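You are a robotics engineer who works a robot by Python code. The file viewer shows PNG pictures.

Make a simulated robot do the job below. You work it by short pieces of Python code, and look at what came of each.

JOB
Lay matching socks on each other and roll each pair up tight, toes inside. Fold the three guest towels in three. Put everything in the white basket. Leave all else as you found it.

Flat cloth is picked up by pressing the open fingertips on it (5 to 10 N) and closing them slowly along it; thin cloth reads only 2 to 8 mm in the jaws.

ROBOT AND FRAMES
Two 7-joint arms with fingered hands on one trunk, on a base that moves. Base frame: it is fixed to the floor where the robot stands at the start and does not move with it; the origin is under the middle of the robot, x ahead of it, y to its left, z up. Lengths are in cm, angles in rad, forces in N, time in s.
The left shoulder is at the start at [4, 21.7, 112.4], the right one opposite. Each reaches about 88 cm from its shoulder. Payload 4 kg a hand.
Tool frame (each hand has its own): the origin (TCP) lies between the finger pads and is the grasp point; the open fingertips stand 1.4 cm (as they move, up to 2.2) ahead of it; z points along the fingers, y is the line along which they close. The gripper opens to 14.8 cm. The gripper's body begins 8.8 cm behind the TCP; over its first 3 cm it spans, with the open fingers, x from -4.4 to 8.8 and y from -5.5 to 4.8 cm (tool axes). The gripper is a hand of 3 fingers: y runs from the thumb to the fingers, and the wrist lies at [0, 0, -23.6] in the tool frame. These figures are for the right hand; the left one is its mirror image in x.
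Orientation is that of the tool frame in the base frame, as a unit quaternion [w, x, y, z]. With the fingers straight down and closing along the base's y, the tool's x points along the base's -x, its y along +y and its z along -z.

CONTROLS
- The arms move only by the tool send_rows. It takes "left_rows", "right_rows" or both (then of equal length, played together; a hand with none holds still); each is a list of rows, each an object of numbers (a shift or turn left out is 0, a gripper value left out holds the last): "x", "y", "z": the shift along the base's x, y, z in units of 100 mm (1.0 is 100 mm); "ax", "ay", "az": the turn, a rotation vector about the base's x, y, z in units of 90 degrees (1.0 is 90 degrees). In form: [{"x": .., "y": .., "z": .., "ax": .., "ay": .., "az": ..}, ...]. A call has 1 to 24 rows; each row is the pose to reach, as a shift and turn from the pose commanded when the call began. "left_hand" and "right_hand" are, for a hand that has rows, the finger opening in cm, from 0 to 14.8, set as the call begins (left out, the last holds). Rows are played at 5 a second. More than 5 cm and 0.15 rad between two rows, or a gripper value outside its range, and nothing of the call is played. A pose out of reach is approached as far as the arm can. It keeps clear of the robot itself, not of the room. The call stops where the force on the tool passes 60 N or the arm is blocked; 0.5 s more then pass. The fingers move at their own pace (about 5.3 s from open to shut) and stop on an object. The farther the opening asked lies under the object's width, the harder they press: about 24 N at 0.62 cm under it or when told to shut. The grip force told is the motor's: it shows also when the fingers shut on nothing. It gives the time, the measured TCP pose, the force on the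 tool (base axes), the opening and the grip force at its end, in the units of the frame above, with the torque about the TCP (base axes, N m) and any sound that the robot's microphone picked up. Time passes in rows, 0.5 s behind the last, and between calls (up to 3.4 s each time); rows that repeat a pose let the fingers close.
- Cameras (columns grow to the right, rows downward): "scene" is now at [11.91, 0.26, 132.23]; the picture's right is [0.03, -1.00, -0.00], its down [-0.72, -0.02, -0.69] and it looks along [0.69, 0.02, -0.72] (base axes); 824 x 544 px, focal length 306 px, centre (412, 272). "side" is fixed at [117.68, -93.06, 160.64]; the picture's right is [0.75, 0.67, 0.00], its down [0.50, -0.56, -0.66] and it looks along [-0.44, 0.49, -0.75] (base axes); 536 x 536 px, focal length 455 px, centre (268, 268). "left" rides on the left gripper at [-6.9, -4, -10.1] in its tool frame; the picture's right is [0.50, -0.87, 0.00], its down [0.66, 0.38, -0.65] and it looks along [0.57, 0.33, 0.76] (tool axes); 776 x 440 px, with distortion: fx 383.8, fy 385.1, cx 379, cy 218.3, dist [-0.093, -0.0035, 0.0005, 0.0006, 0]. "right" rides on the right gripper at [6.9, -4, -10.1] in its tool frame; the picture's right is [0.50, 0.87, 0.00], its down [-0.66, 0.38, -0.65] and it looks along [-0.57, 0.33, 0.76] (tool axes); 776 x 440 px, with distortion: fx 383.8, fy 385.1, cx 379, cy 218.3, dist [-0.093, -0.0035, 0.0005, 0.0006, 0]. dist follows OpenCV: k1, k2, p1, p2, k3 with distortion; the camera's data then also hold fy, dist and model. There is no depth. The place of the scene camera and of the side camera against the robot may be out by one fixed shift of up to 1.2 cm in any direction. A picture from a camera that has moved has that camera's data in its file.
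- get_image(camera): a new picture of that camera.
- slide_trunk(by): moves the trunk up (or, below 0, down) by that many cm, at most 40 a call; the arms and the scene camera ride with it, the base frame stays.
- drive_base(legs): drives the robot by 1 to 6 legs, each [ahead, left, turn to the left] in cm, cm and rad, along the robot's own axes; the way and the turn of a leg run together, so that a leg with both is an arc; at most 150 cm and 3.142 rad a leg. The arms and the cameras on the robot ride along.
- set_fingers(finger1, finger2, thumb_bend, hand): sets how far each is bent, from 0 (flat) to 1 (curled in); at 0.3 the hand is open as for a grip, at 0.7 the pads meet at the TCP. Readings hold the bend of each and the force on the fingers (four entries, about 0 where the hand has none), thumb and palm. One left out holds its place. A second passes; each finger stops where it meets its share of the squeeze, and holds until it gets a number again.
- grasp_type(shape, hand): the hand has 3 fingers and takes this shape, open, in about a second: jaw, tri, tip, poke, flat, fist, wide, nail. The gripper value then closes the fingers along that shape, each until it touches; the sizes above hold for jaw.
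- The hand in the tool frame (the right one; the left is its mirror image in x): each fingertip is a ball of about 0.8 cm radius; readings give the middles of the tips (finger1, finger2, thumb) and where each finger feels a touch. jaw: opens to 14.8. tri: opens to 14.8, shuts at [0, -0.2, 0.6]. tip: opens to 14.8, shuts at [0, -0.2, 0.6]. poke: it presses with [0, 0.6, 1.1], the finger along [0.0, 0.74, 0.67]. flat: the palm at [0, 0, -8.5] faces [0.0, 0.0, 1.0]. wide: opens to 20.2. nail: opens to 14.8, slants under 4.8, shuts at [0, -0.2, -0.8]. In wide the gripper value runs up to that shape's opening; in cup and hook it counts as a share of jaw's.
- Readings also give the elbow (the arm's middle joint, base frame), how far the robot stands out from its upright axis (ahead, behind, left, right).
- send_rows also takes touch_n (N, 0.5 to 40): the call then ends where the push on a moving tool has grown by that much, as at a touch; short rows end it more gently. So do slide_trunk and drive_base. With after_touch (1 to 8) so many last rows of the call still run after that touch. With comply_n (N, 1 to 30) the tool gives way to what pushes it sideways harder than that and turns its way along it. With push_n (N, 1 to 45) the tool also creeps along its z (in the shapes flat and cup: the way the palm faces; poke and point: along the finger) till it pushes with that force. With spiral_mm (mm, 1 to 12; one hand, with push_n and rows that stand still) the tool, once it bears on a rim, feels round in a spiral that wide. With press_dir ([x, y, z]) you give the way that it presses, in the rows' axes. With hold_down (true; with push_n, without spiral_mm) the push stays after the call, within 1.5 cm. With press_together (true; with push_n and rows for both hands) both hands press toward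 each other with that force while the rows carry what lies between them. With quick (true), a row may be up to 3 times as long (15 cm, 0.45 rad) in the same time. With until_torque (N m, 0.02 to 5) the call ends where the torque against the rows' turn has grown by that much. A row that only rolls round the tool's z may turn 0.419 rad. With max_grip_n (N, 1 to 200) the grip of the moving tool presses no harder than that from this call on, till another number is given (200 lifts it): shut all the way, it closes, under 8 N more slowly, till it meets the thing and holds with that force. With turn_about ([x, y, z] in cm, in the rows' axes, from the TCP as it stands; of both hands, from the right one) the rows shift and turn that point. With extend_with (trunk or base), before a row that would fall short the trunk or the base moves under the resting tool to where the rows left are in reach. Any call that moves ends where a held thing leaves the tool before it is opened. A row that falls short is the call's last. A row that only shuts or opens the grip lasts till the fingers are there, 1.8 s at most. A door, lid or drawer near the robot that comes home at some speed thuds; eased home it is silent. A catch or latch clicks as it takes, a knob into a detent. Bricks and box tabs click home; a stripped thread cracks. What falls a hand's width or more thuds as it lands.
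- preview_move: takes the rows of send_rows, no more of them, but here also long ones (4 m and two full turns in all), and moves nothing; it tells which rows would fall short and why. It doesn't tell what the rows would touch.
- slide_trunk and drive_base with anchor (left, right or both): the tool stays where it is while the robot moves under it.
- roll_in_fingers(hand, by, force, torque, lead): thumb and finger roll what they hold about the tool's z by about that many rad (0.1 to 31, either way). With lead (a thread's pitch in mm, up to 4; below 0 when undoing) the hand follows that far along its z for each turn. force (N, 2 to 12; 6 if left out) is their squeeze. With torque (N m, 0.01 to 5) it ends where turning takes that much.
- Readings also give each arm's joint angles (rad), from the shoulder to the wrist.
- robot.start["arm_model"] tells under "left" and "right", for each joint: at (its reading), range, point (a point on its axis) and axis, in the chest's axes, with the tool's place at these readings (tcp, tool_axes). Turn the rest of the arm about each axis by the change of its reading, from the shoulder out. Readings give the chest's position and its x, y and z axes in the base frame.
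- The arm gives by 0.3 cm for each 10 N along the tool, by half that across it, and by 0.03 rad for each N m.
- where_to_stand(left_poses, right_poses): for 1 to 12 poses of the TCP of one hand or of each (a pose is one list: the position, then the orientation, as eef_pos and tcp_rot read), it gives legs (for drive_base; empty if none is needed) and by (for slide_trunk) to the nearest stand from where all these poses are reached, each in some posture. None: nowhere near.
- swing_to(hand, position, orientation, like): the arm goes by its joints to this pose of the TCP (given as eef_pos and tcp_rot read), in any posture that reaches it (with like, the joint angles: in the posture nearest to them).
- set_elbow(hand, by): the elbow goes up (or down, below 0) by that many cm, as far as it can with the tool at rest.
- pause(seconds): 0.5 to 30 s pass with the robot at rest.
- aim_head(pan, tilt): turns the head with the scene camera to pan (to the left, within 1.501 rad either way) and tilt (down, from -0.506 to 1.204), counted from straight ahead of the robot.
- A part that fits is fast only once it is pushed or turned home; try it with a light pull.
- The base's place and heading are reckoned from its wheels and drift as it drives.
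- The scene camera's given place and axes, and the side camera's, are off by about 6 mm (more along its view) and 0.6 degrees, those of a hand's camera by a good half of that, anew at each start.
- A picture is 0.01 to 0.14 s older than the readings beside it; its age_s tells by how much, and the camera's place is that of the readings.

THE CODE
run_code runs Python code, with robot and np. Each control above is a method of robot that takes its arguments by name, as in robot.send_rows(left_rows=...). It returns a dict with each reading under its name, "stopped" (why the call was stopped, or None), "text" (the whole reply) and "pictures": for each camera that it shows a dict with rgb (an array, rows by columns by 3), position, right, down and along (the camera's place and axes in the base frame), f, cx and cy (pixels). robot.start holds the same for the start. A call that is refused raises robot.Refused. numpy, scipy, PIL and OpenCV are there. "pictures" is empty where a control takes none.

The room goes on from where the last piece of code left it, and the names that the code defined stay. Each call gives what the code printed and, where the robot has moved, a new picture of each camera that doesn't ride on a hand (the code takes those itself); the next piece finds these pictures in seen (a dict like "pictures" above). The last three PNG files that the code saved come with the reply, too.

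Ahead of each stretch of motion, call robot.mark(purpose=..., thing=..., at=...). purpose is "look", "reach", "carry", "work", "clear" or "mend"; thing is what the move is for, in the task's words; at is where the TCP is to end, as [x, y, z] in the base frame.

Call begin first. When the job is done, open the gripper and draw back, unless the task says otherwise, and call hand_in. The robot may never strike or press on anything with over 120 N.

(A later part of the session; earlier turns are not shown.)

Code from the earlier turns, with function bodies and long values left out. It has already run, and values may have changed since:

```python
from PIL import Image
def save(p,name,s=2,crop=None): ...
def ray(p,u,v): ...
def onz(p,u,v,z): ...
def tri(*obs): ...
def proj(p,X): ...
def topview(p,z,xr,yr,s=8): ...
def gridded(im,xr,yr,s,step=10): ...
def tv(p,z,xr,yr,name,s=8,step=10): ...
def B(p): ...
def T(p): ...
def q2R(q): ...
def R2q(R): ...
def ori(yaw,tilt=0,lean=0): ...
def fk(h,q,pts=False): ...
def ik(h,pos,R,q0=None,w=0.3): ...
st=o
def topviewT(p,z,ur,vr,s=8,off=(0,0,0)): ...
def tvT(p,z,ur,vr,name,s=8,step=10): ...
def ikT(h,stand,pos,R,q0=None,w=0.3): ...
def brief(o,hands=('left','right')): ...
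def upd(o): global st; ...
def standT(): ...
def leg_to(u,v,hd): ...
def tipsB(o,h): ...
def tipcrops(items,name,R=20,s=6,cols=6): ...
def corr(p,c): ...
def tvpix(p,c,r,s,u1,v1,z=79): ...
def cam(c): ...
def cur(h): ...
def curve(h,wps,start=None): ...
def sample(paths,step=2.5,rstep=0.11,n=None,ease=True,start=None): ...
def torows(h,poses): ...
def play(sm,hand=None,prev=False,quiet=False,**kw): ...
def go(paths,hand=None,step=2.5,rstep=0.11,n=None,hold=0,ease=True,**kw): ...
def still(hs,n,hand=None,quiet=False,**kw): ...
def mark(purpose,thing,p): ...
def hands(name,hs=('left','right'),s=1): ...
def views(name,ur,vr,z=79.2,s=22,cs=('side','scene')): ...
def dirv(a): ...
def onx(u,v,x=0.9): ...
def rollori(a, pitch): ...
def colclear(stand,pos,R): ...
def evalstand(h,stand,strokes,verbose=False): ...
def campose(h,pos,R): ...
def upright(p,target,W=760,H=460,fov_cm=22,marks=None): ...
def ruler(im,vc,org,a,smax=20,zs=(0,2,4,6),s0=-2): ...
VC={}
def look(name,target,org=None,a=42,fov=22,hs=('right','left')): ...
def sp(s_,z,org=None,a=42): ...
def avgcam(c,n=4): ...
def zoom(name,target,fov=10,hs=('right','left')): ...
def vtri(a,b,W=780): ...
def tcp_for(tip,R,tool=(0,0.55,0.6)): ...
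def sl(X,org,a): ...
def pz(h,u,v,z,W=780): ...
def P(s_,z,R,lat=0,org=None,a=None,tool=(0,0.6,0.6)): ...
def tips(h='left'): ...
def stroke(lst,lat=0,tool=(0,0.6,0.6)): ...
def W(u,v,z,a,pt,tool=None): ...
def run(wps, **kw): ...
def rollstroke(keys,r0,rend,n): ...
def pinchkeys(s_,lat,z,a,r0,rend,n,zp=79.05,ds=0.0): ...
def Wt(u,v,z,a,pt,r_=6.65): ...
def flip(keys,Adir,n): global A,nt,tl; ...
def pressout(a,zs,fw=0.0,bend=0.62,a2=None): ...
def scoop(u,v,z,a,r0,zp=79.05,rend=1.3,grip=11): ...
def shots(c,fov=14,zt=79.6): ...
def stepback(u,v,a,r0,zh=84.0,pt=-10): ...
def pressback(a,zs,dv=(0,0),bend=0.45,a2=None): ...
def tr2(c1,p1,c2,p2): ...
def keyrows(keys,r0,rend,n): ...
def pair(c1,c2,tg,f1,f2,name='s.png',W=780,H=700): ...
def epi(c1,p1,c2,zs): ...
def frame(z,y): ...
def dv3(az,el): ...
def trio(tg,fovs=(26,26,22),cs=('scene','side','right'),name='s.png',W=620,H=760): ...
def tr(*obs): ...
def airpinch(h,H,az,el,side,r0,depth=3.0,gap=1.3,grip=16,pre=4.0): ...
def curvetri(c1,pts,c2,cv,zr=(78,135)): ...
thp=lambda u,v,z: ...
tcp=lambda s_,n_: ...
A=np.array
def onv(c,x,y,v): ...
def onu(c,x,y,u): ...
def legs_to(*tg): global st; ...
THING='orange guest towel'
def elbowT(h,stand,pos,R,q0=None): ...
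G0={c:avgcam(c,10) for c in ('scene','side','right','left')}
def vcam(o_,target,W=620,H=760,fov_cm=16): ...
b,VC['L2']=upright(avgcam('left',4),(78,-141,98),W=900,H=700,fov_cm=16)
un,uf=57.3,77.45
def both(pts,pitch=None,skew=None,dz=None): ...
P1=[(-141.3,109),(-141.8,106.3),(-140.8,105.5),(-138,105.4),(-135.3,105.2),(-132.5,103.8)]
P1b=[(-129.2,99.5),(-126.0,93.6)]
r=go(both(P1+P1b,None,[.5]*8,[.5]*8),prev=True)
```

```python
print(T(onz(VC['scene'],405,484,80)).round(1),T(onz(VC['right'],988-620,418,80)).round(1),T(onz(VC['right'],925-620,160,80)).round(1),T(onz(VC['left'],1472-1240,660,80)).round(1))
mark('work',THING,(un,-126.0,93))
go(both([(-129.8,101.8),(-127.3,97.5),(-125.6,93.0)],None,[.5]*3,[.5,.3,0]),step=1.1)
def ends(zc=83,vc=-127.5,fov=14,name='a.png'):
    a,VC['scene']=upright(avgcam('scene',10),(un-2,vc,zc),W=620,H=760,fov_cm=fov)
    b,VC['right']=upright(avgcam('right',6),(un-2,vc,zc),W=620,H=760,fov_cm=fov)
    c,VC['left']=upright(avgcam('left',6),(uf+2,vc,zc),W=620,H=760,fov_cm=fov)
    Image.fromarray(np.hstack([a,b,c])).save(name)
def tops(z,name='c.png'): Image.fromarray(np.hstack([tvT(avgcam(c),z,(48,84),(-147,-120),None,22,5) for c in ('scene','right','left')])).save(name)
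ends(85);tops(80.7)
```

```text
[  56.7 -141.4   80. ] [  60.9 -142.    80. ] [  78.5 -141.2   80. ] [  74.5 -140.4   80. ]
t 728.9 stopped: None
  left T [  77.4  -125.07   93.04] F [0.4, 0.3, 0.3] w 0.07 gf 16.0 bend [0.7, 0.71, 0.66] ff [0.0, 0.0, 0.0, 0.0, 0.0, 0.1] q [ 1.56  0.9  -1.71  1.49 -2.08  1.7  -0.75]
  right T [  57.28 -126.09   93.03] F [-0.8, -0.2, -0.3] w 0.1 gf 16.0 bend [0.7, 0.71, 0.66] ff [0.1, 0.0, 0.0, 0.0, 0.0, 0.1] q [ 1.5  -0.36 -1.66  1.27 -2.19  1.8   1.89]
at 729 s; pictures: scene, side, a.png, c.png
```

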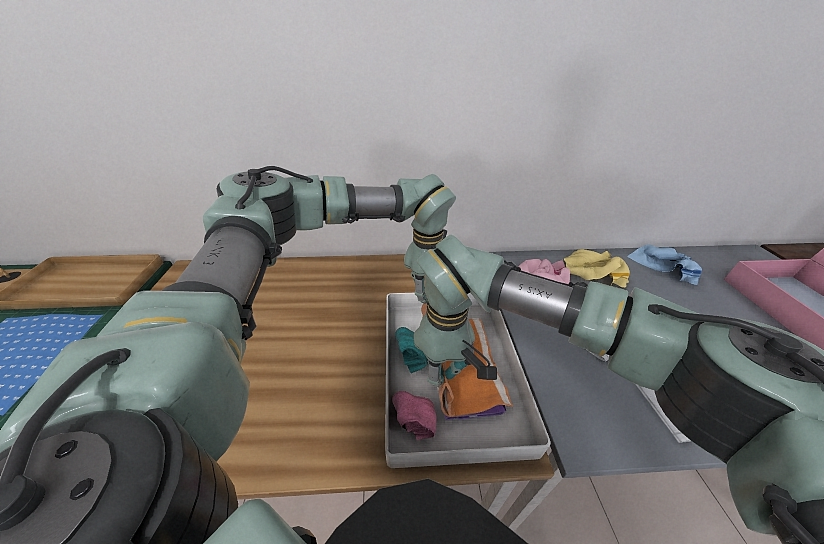

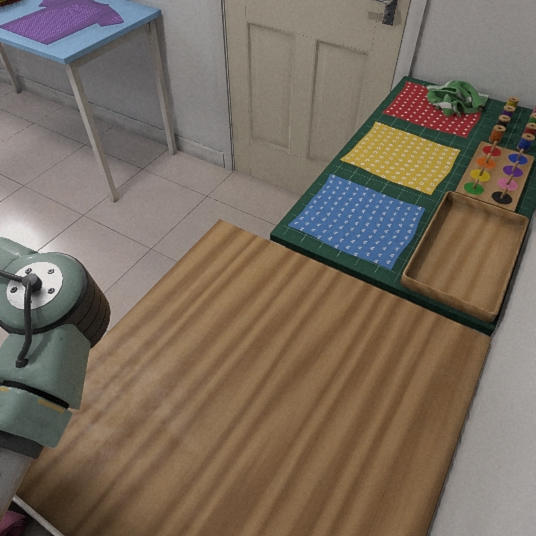

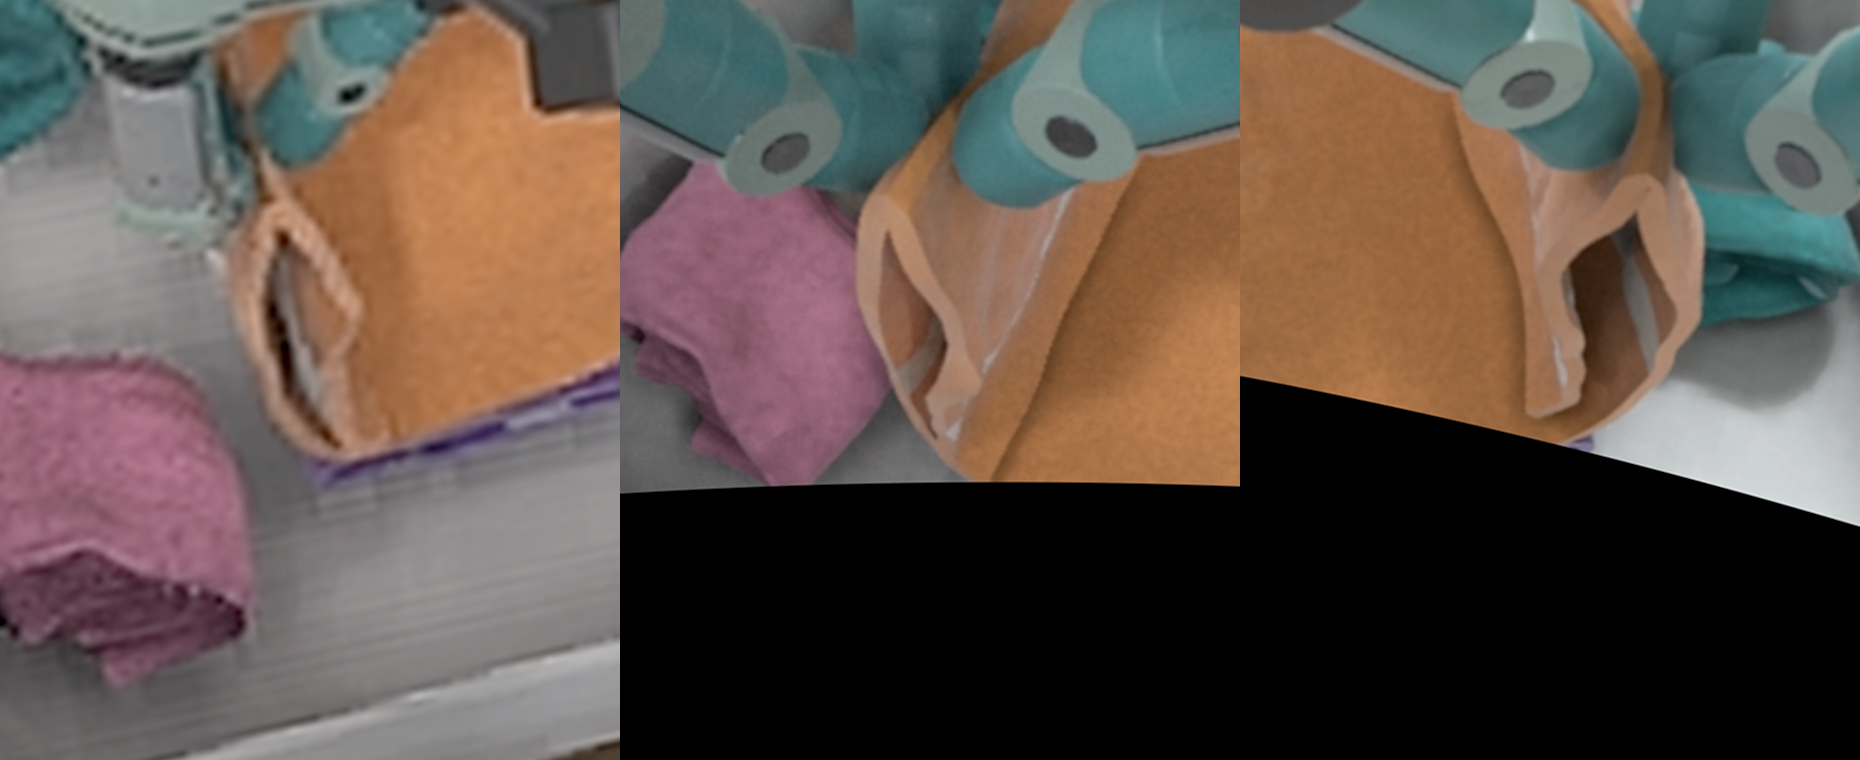

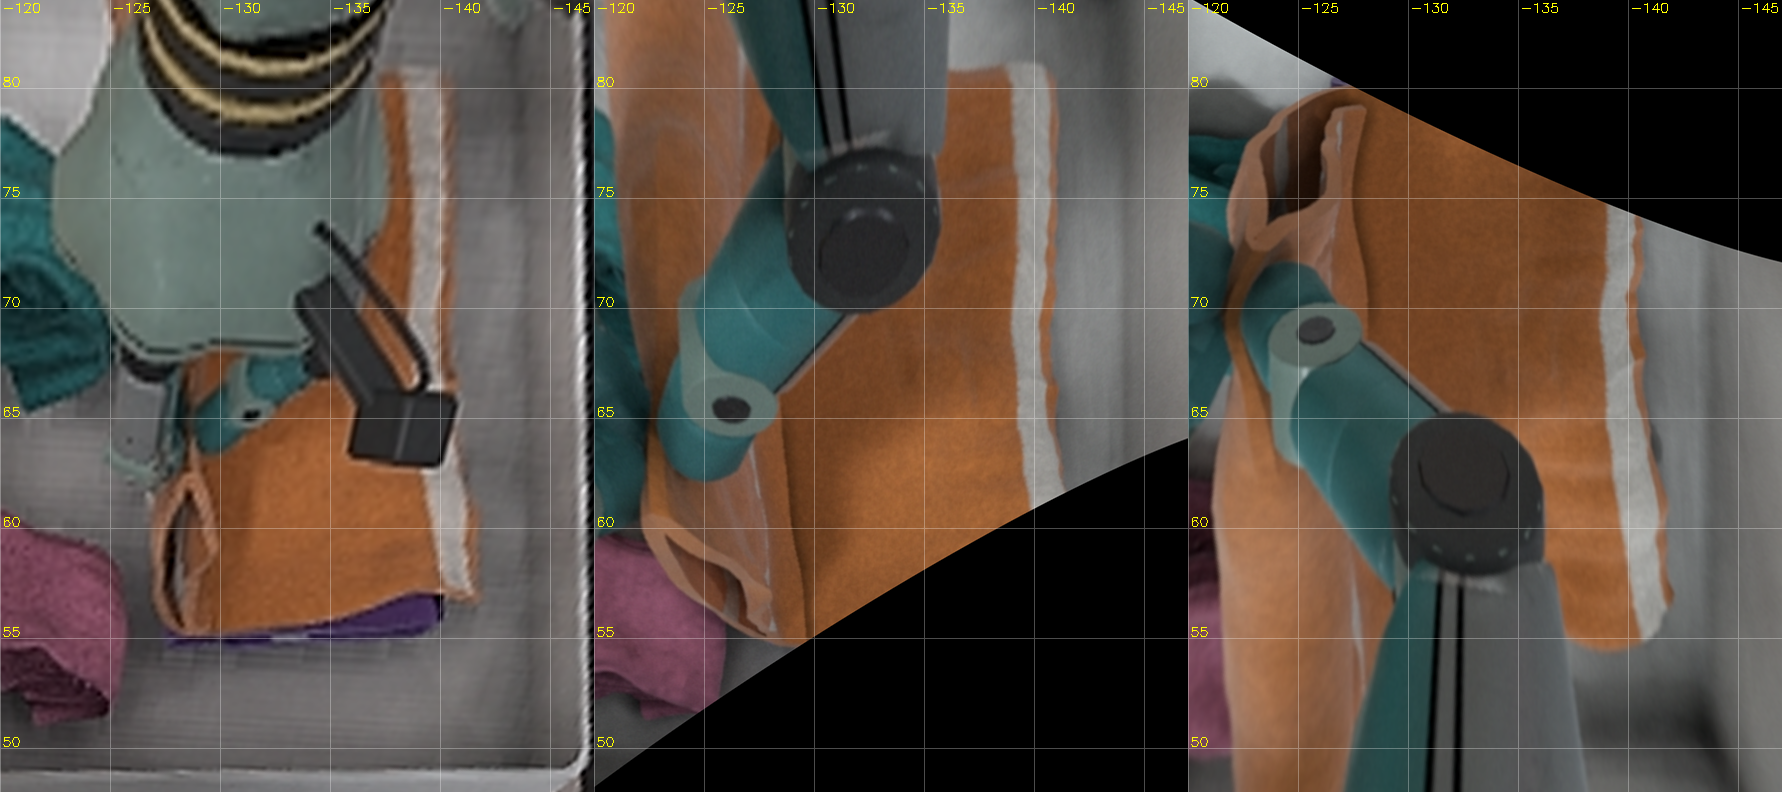

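```python
Np=[(-126.4,92.5),(-128.7,92.7),(-132.6,92.1),(-136.6,89.5),(-138.5,86.1),(-139,83.8)]
Fp=[(-125.3,91.6),(-127.4,91.8),(-131,91.3),(-135,88.9),(-137.3,86),(-138.2,83.8)]
pt=[0,3,8,12,9,4]
def pairpath(Np,Fp,pt): return {'left':[(A([uf,v,z]),rollori(273,p_)) for (v,z),p_ in zip(Fp,pt)],'right':[(A([un,v,z]),rollori(273,p_)) for (v,z),p_ in zip(Np,pt)]}
r=go(pairpath(Np,Fp,pt),prev=True)
if 'every row is in reach' in r['text']:
    mark('work',THING,(un,-139,83))
    go(pairpath(Np,Fp,pt),step=0.95)
    def ends2(zc=81,name='a.png'):
        a,VC['scene']=upright(avgcam('scene',10),(un-2,-134,zc),W=900,H=500,fov_cm=18)
        b,VC['right']=upright(avgcam('right',6),(un-2,-134,zc),W=900,H=500,fov_cm=18)
        c,VC['left']=upright(avgcam('left',6),(uf+2,-134,zc),W=900,H=500,fov_cm=18)
        Image.fromarray(np.vstack([np.hstack([a,b]),np.hstack([c,np.clip(255*(c/255.)**0.55,0,255).astype(np.uint8)])])).save(name)
    ends2();tops(81.3)
```

```text
10 rows; every row is in reach
left fingertips at the last pose, as now bent (base frame): [[102.0, -121.5, 83.1], [101.0, -121.7, 83.1], [101.7, -123.3, 83.0]]
right fingertips at the last pose, as now bent (base frame): [[81.0, -126.2, 83.1], [81.9, -126.2, 83.1], [82.0, -127.8, 83.0]]
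t 734.0 stopped: None
  left T [  77.54 -138.3    83.76] F [-0.7, 0.2, 0.2] w 0.1 gf 15.4 bend [0.7, 0.71, 0.66] ff [0.0, 0.0, 0.0, 0.0, 0.1, 0.0] q [ 1.39  0.42 -1.73  0.88 -2.06  1.62 -0.82]
  right T [  57.29 -139.06   83.79] F [-1.0, -0.2, 0.2] w 0.1 gf 16.0 bend [0.7, 0.71, 0.66] ff [0.0, 0.0, 0.1, 0.1, 0.0, 0.0] q [ 1.32 -0.09 -1.68  1.22 -2.21  1.64  1.66]
at 734 s; pictures: scene, side, a.png, c.png
```

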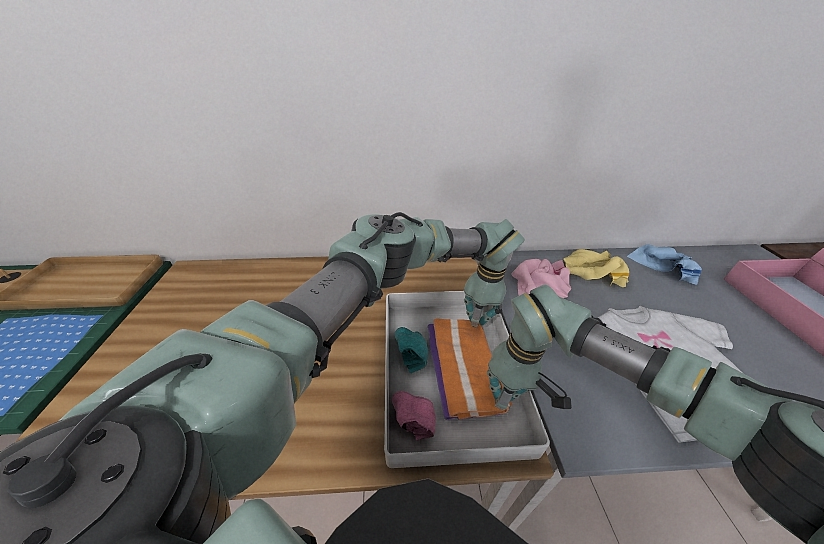

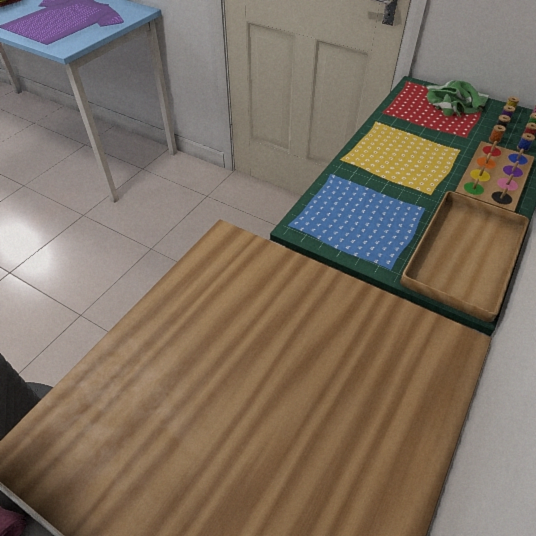

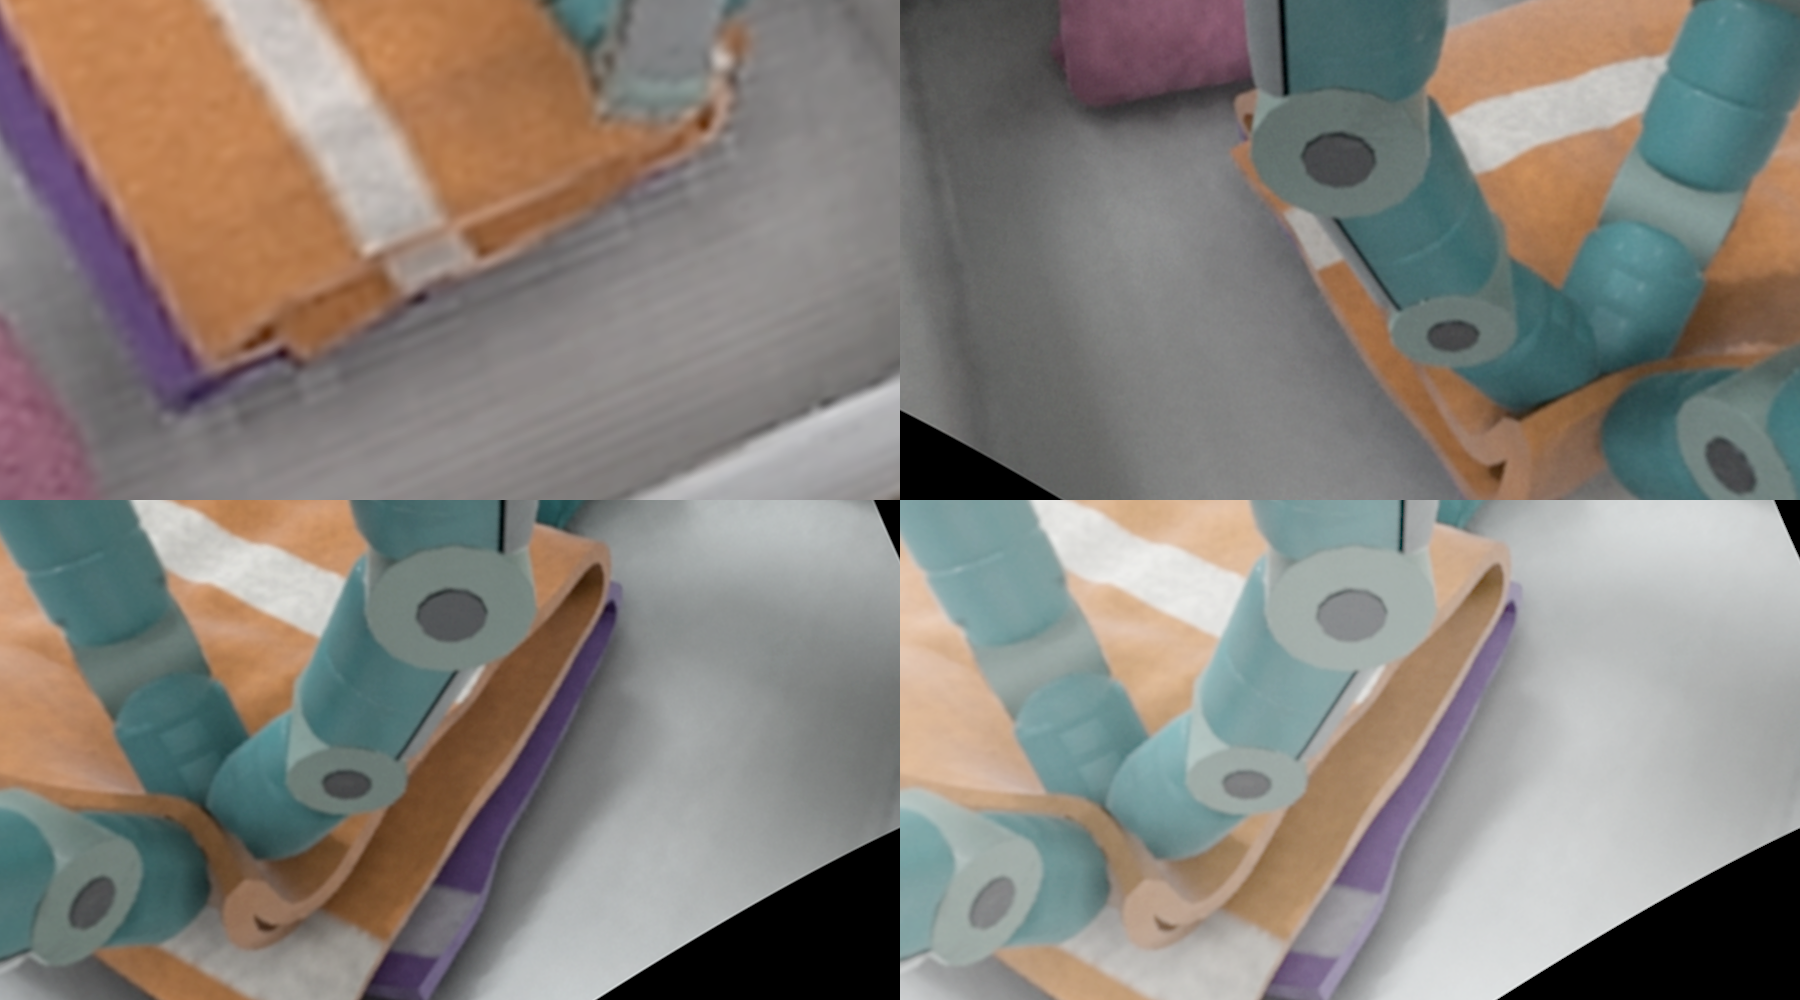

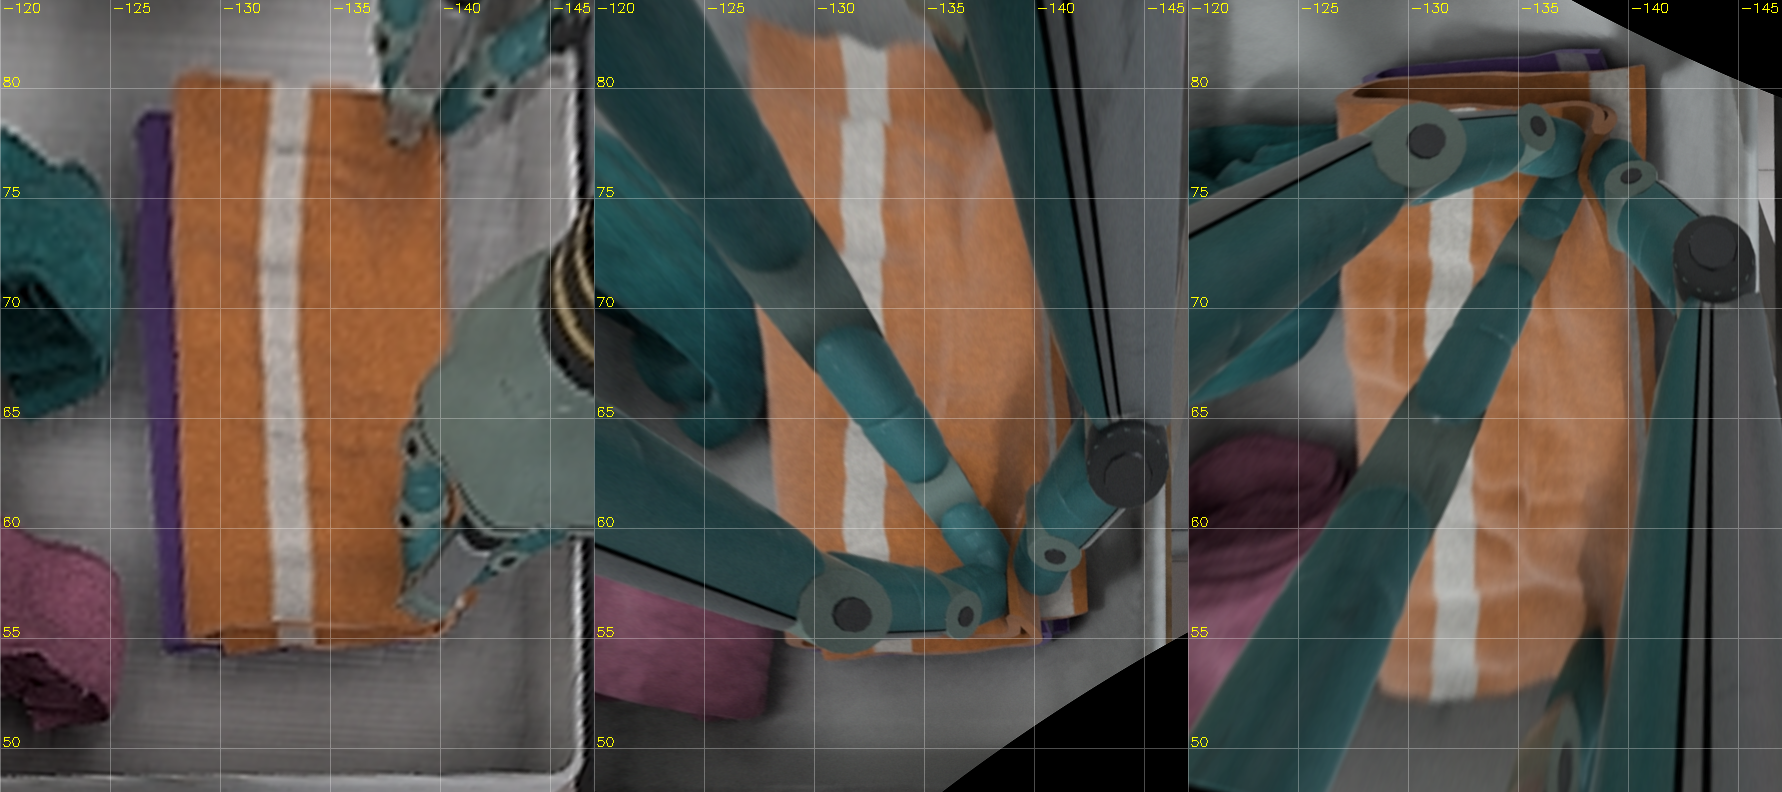

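```python
mark('work',THING,(un,-139.1,83))
go(pairpath([(-139.15,83.0)],[(-138.4,83.0)],[1]),step=0.4,ease=False,touch_n=4)
pl,Rl=cur('left');pr,Rr=cur('right')
dz=[0.1,0.25,0.5,0.9,1.6,2.8,4.2,5.7,7.2,8.3,9.0]
dv=[0,0,0,0,0,0.1,0.4,1.0,2.0,3.2,4.2]
mark('clear',THING,pr+[0,4.2,9])
play({'left':[(pl+[0,b,a],Rl) for a,b in zip(dz,dv)],'right':[(pr+[0,b,a],Rr) for a,b in zip(dz,dv)]},hand={'left':3.0,'right':3.0})
tops(81.3)
trio((66,-134,80),(36,30,30),cs=('scene','right','left'))
```

```text
t 735.2 stopped: None
  left T [  77.43 -138.31   83.03] F [-0.5, 0.2, 1.4] w 0.1 gf 15.7 bend [0.7, 0.71, 0.66] ff [0.0, 0.1, 0.0, 0.1, 0.0, 0.1] q [ 1.37  0.46 -1.69  0.95 -2.06  1.55 -0.78]
  right T [  57.27 -139.12   83.02] F [-0.2, -1.0, 1.2] w 0.1 gf 16.1 bend [0.7, 0.71, 0.66] ff [0.2, 0.0, 0.0, 0.0, 0.0, 0.0] q [ 1.32 -0.12 -1.71  1.2  -2.24  1.64  1.68]
t 737.9 stopped: None
  left T [  77.32 -134.08   91.99] F [-0.5, 0.0, 0.2] w 3.09 gf 0.0 bend [0.62, 0.62, 0.62] ff [0.0, 0.0, 0.0, 0.0, 0.0, 0.0] q [ 1.52  0.65 -1.69  1.25 -2.09  1.72 -0.75]
  right T [  57.28 -134.94   92.03] F [-0.9, -0.8, -0.2] w 2.92 gf 0.0 bend [0.62, 0.62, 0.62] ff [0.0, 0.0, 0.1, 0.0, 0.0, 0.0] q [ 1.48 -0.17 -1.65  1.31 -2.18  1.78  1.75]
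at 738 s; pictures: scene, side, c.png, s.png
```

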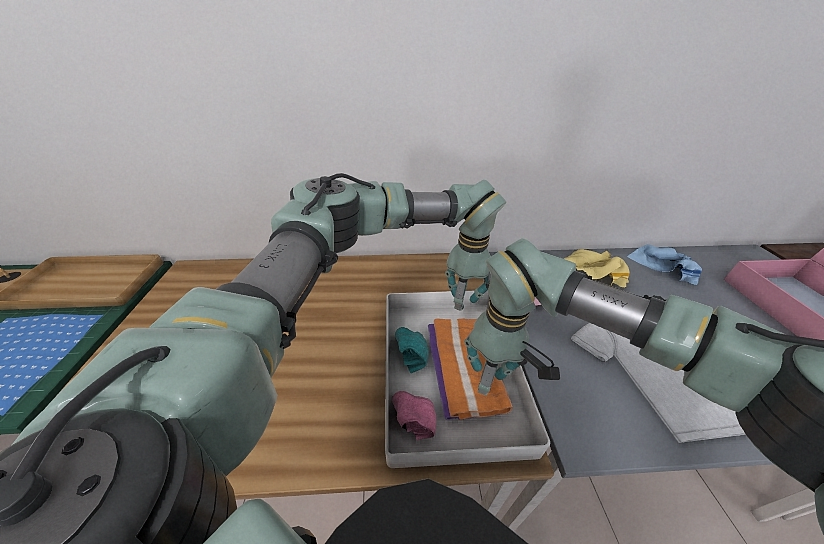

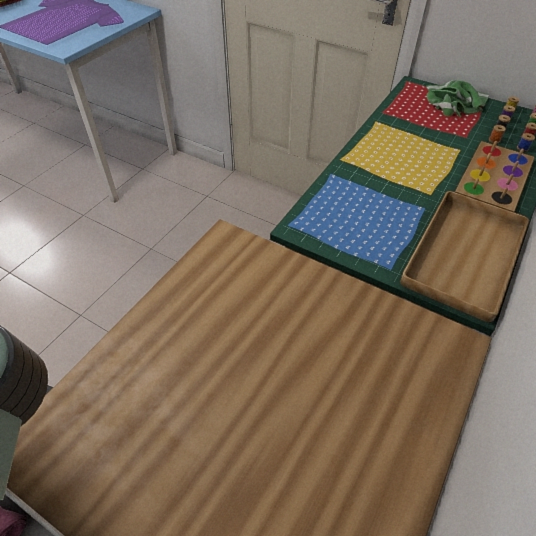

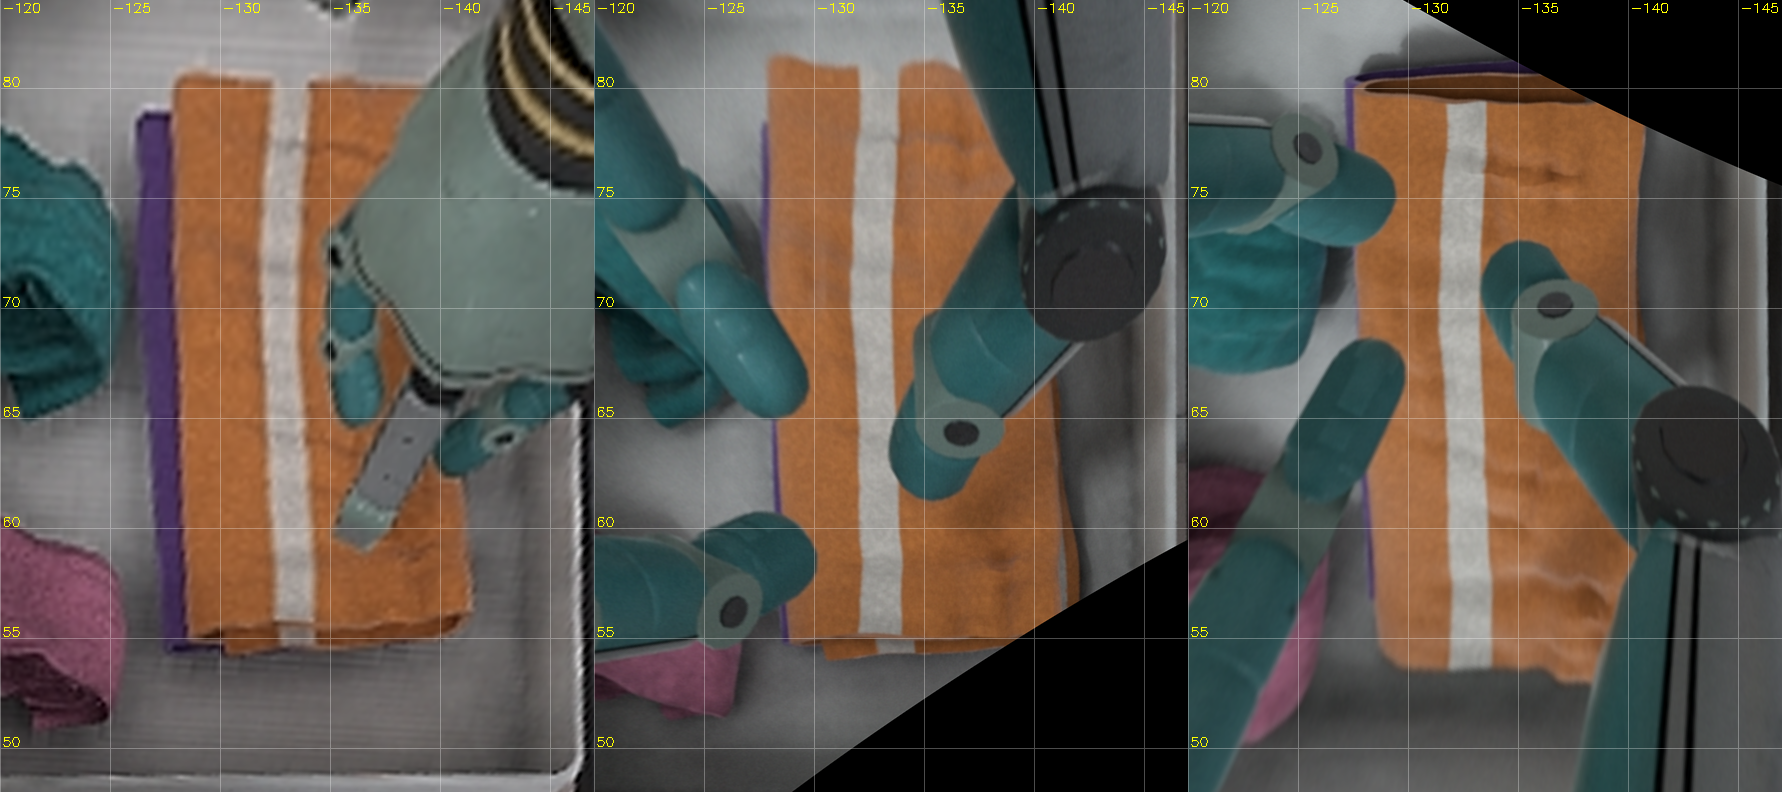

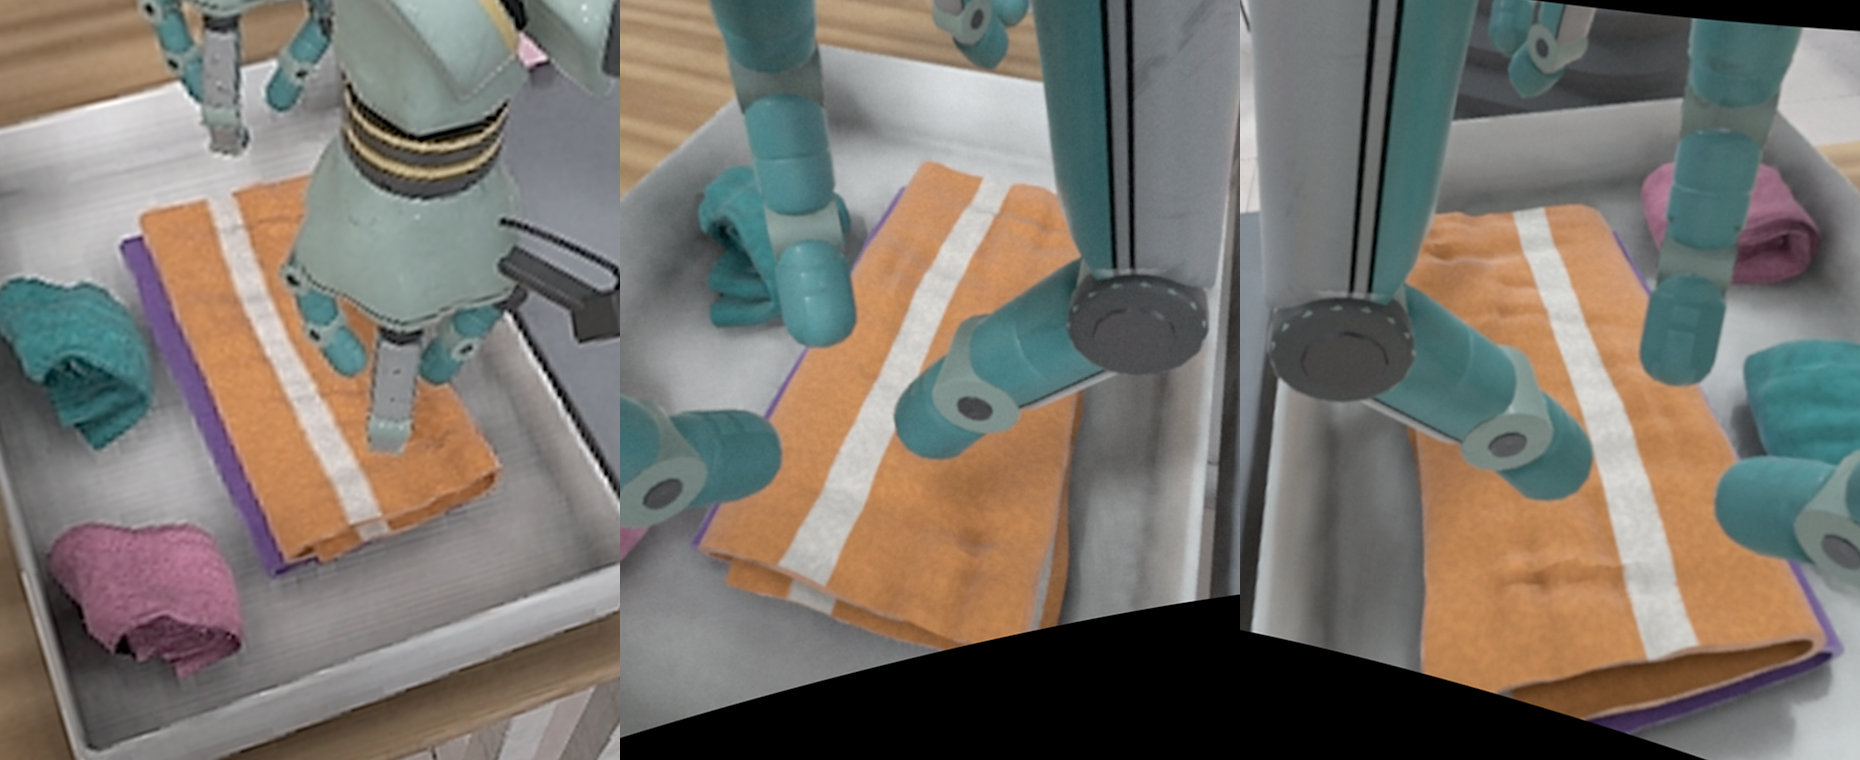

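```python
for s in ((20,-14,-15,121.8),(22,-12,-5,121.8),(24,-10,5,121.8)):
  for p,R in [((71,48,80),ori(120,20,250)),((74,46,83),ori(100,20,250)),((78,46,105),ori(100,20,250)),((78,44,122),ori(100,25,230))]:
    print(s[:3],p,elbowT('left',s,p,R))
ims=[tvT(G0['scene'],z,(64,92),(34,60),None,24,5) for z in (78.6,82)]+[upright(G0['right'],(74,48,80),W=620,H=672,fov_cm=24)[0]]
Image.fromarray(np.hstack(ims)).save('b.png')
```

```text
(20, -14, -15) (71, 48, 80) (array([ 1.26,  1.45, -1.92,  1.29, -2.12,  1.03, -0.99]), 0.0, array([ 29.8,   5.8, 121.4]), array([ 45.5,  38.8, 118.2]), array([ 68.2,  40.4, 102.1]))
(20, -14, -15) (74, 46, 83) (array([ 1.33,  1.42, -1.87,  1.29, -2.18,  1.18, -1.4 ]), 0.0, array([ 29.8,   5.8, 121.4]), array([ 46.7,  38.2, 118.6]), array([ 71.2,  38.4, 105.1]))
(20, -14, -15) (78, 46, 105) (array([ 1.72,  1.4 , -1.56,  1.23, -2.6 ,  2.  , -2.01]), 0.0, array([ 29.8,   5.8, 121.4]), array([ 47.7,  37.8, 122.8]), array([ 75.3,  38.4, 127.1]))
(20, -14, -15) (78, 44, 122) (array([ 2.35,  1.32, -1.83,  1.23, -2.81,  2.34, -2.27]), 0.01, array([ 29.8,   5.8, 121.4]), array([ 47.5,  37. , 129.3]), array([ 71.6,  36.4, 143.4]))
(22, -12, -5) (71, 48, 80) (array([ 1.3 ,  1.25, -1.87,  1.35, -2.26,  1.16, -0.96]), 0.0, array([ 28.2,   9.2, 121.4]), array([ 44.5,  41.8, 116.8]), array([ 68.2,  40.4, 102.1]))
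(22, -12, -5) (74, 46, 83) (array([ 1.36,  1.21, -1.83,  1.34, -2.29,  1.29, -1.36]), 0.0, array([ 28.2,   9.2, 121.4]), array([ 46.2,  40.9, 117.4]), array([ 71.2,  38.4, 105.1]))
(22, -12, -5) (78, 46, 105) (array([ 1.72,  1.18, -1.61,  1.26, -2.55,  1.98, -1.9 ]), 0.0, array([ 28.2,   9.2, 121.4]), array([ 47.6,  40.3, 123.8]), array([ 75.2,  38.4, 127.1]))
(22, -12, -5) (78, 44, 122) (array([ 2.02,  1.12, -1.5 ,  1.26, -2.81,  2.36, -2.19]), 0.0, array([ 28.2,   9.2, 121.4]), array([ 47.4,  39.3, 129.6]), array([ 71.6,  36.4, 143.4]))
(24, -10, 5) (71, 48, 80) (array([ 1.32,  1.04, -1.84,  1.36, -2.35,  1.27, -0.95]), 0.0, array([ 26.4,  12. , 121.4]), array([ 43.9,  43.7, 115.4]), array([ 68.2,  40.4, 102.1]))
(24, -10, 5) (74, 46, 83) (array([ 1.37,  0.98, -1.8 ,  1.33, -2.36,  1.38, -1.35]), 0.0, array([ 26.4,  12. , 121.4]), array([ 45.9,  42.6, 116.3]), array([ 71.2,  38.4, 105.1]))
(24, -10, 5) (78, 46, 105) (array([ 1.71,  0.94, -1.63,  1.26, -2.49,  1.96, -1.83]), 0.0, array([ 26.4,  12. , 121.4]), array([ 47.6,  41.7, 124.7]), array([ 75.2,  38.4, 127.1]))
(24, -10, 5) (78, 44, 122) (array([ 1.98,  0.91, -1.53,  1.25, -2.66,  2.26, -2.05]), 0.0, array([ 26.4,  12. , 121.4]), array([ 46.7,  40.8, 131.5]), array([ 71.6,  36.4, 143.4]))
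at 738 s; pictures: b.png
```

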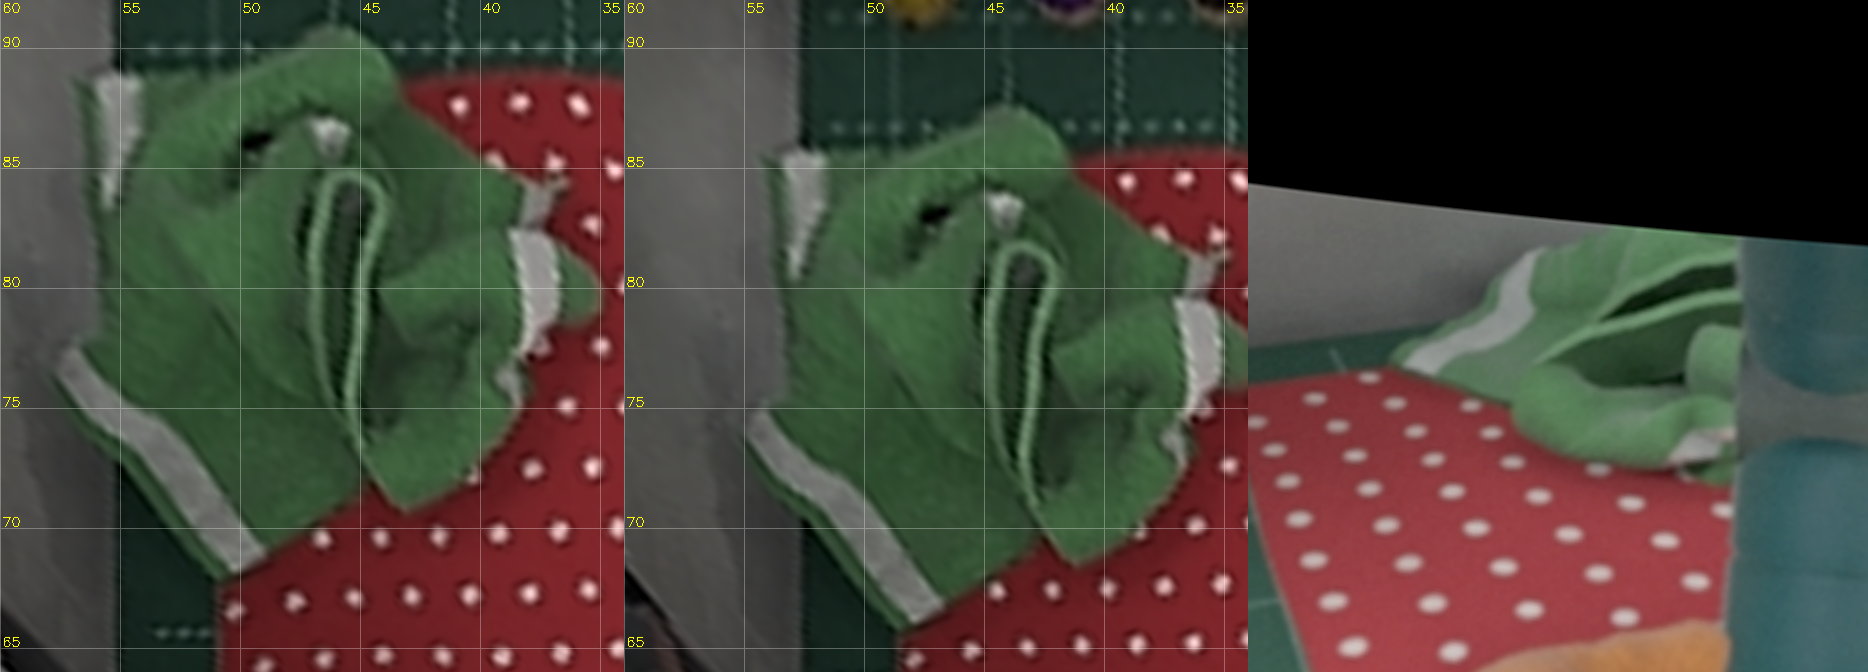

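```python
THING='green guest towel'
mark('reach',THING,(83,22,92))
upd(robot.drive_base(legs=legs_to((12,-34,-39.7),(21,-12,-5))));brief(st);print(standT(),T(st['left_elbow']))
tg=(77,47,80)
a,VC['scene']=upright(avgcam('scene',10),tg,W=900,H=650,fov_cm=28)
b,VC['side']=upright(avgcam('side',12),tg,W=900,H=650,fov_cm=28)
c,VC['right']=upright(avgcam('right',4),tg,W=900,H=650,fov_cm=30)
d,VC['left']=upright(avgcam('left',4),tg,W=900,H=650,fov_cm=30)
Image.fromarray(np.vstack([np.hstack([a,b]),np.hstack([c,d])])).save('a.png')
```

```text
t 744.5 stopped: None
  left T [80.8  12.57 91.92] F [-0.4, -0.2, 0.0] w 3.09 gf 0.0 bend [0.62, 0.62, 0.62] ff [0.1, 0.1, 0.0, 0.0, 0.0, 0.1] q [ 1.52  0.65 -1.69  1.24 -2.09  1.72 -0.76]
  right T [ 6.512e+01 -4.000e-02  9.195e+01] F [0.1, -1.7, -0.2] w 2.92 gf 0.1 bend [0.62, 0.62, 0.62] ff [0.1, 0.0, 0.0, 0.0, 0.1, 0.0] q [ 1.48 -0.17 -1.65  1.31 -2.18  1.78  1.75]
(np.float64(19.43), np.float64(-13.14), np.float64(-3.32), 121.82) [ 56.73609772  26.31454381 120.1       ]
at 745 s; pictures: scene, side, a.png
```

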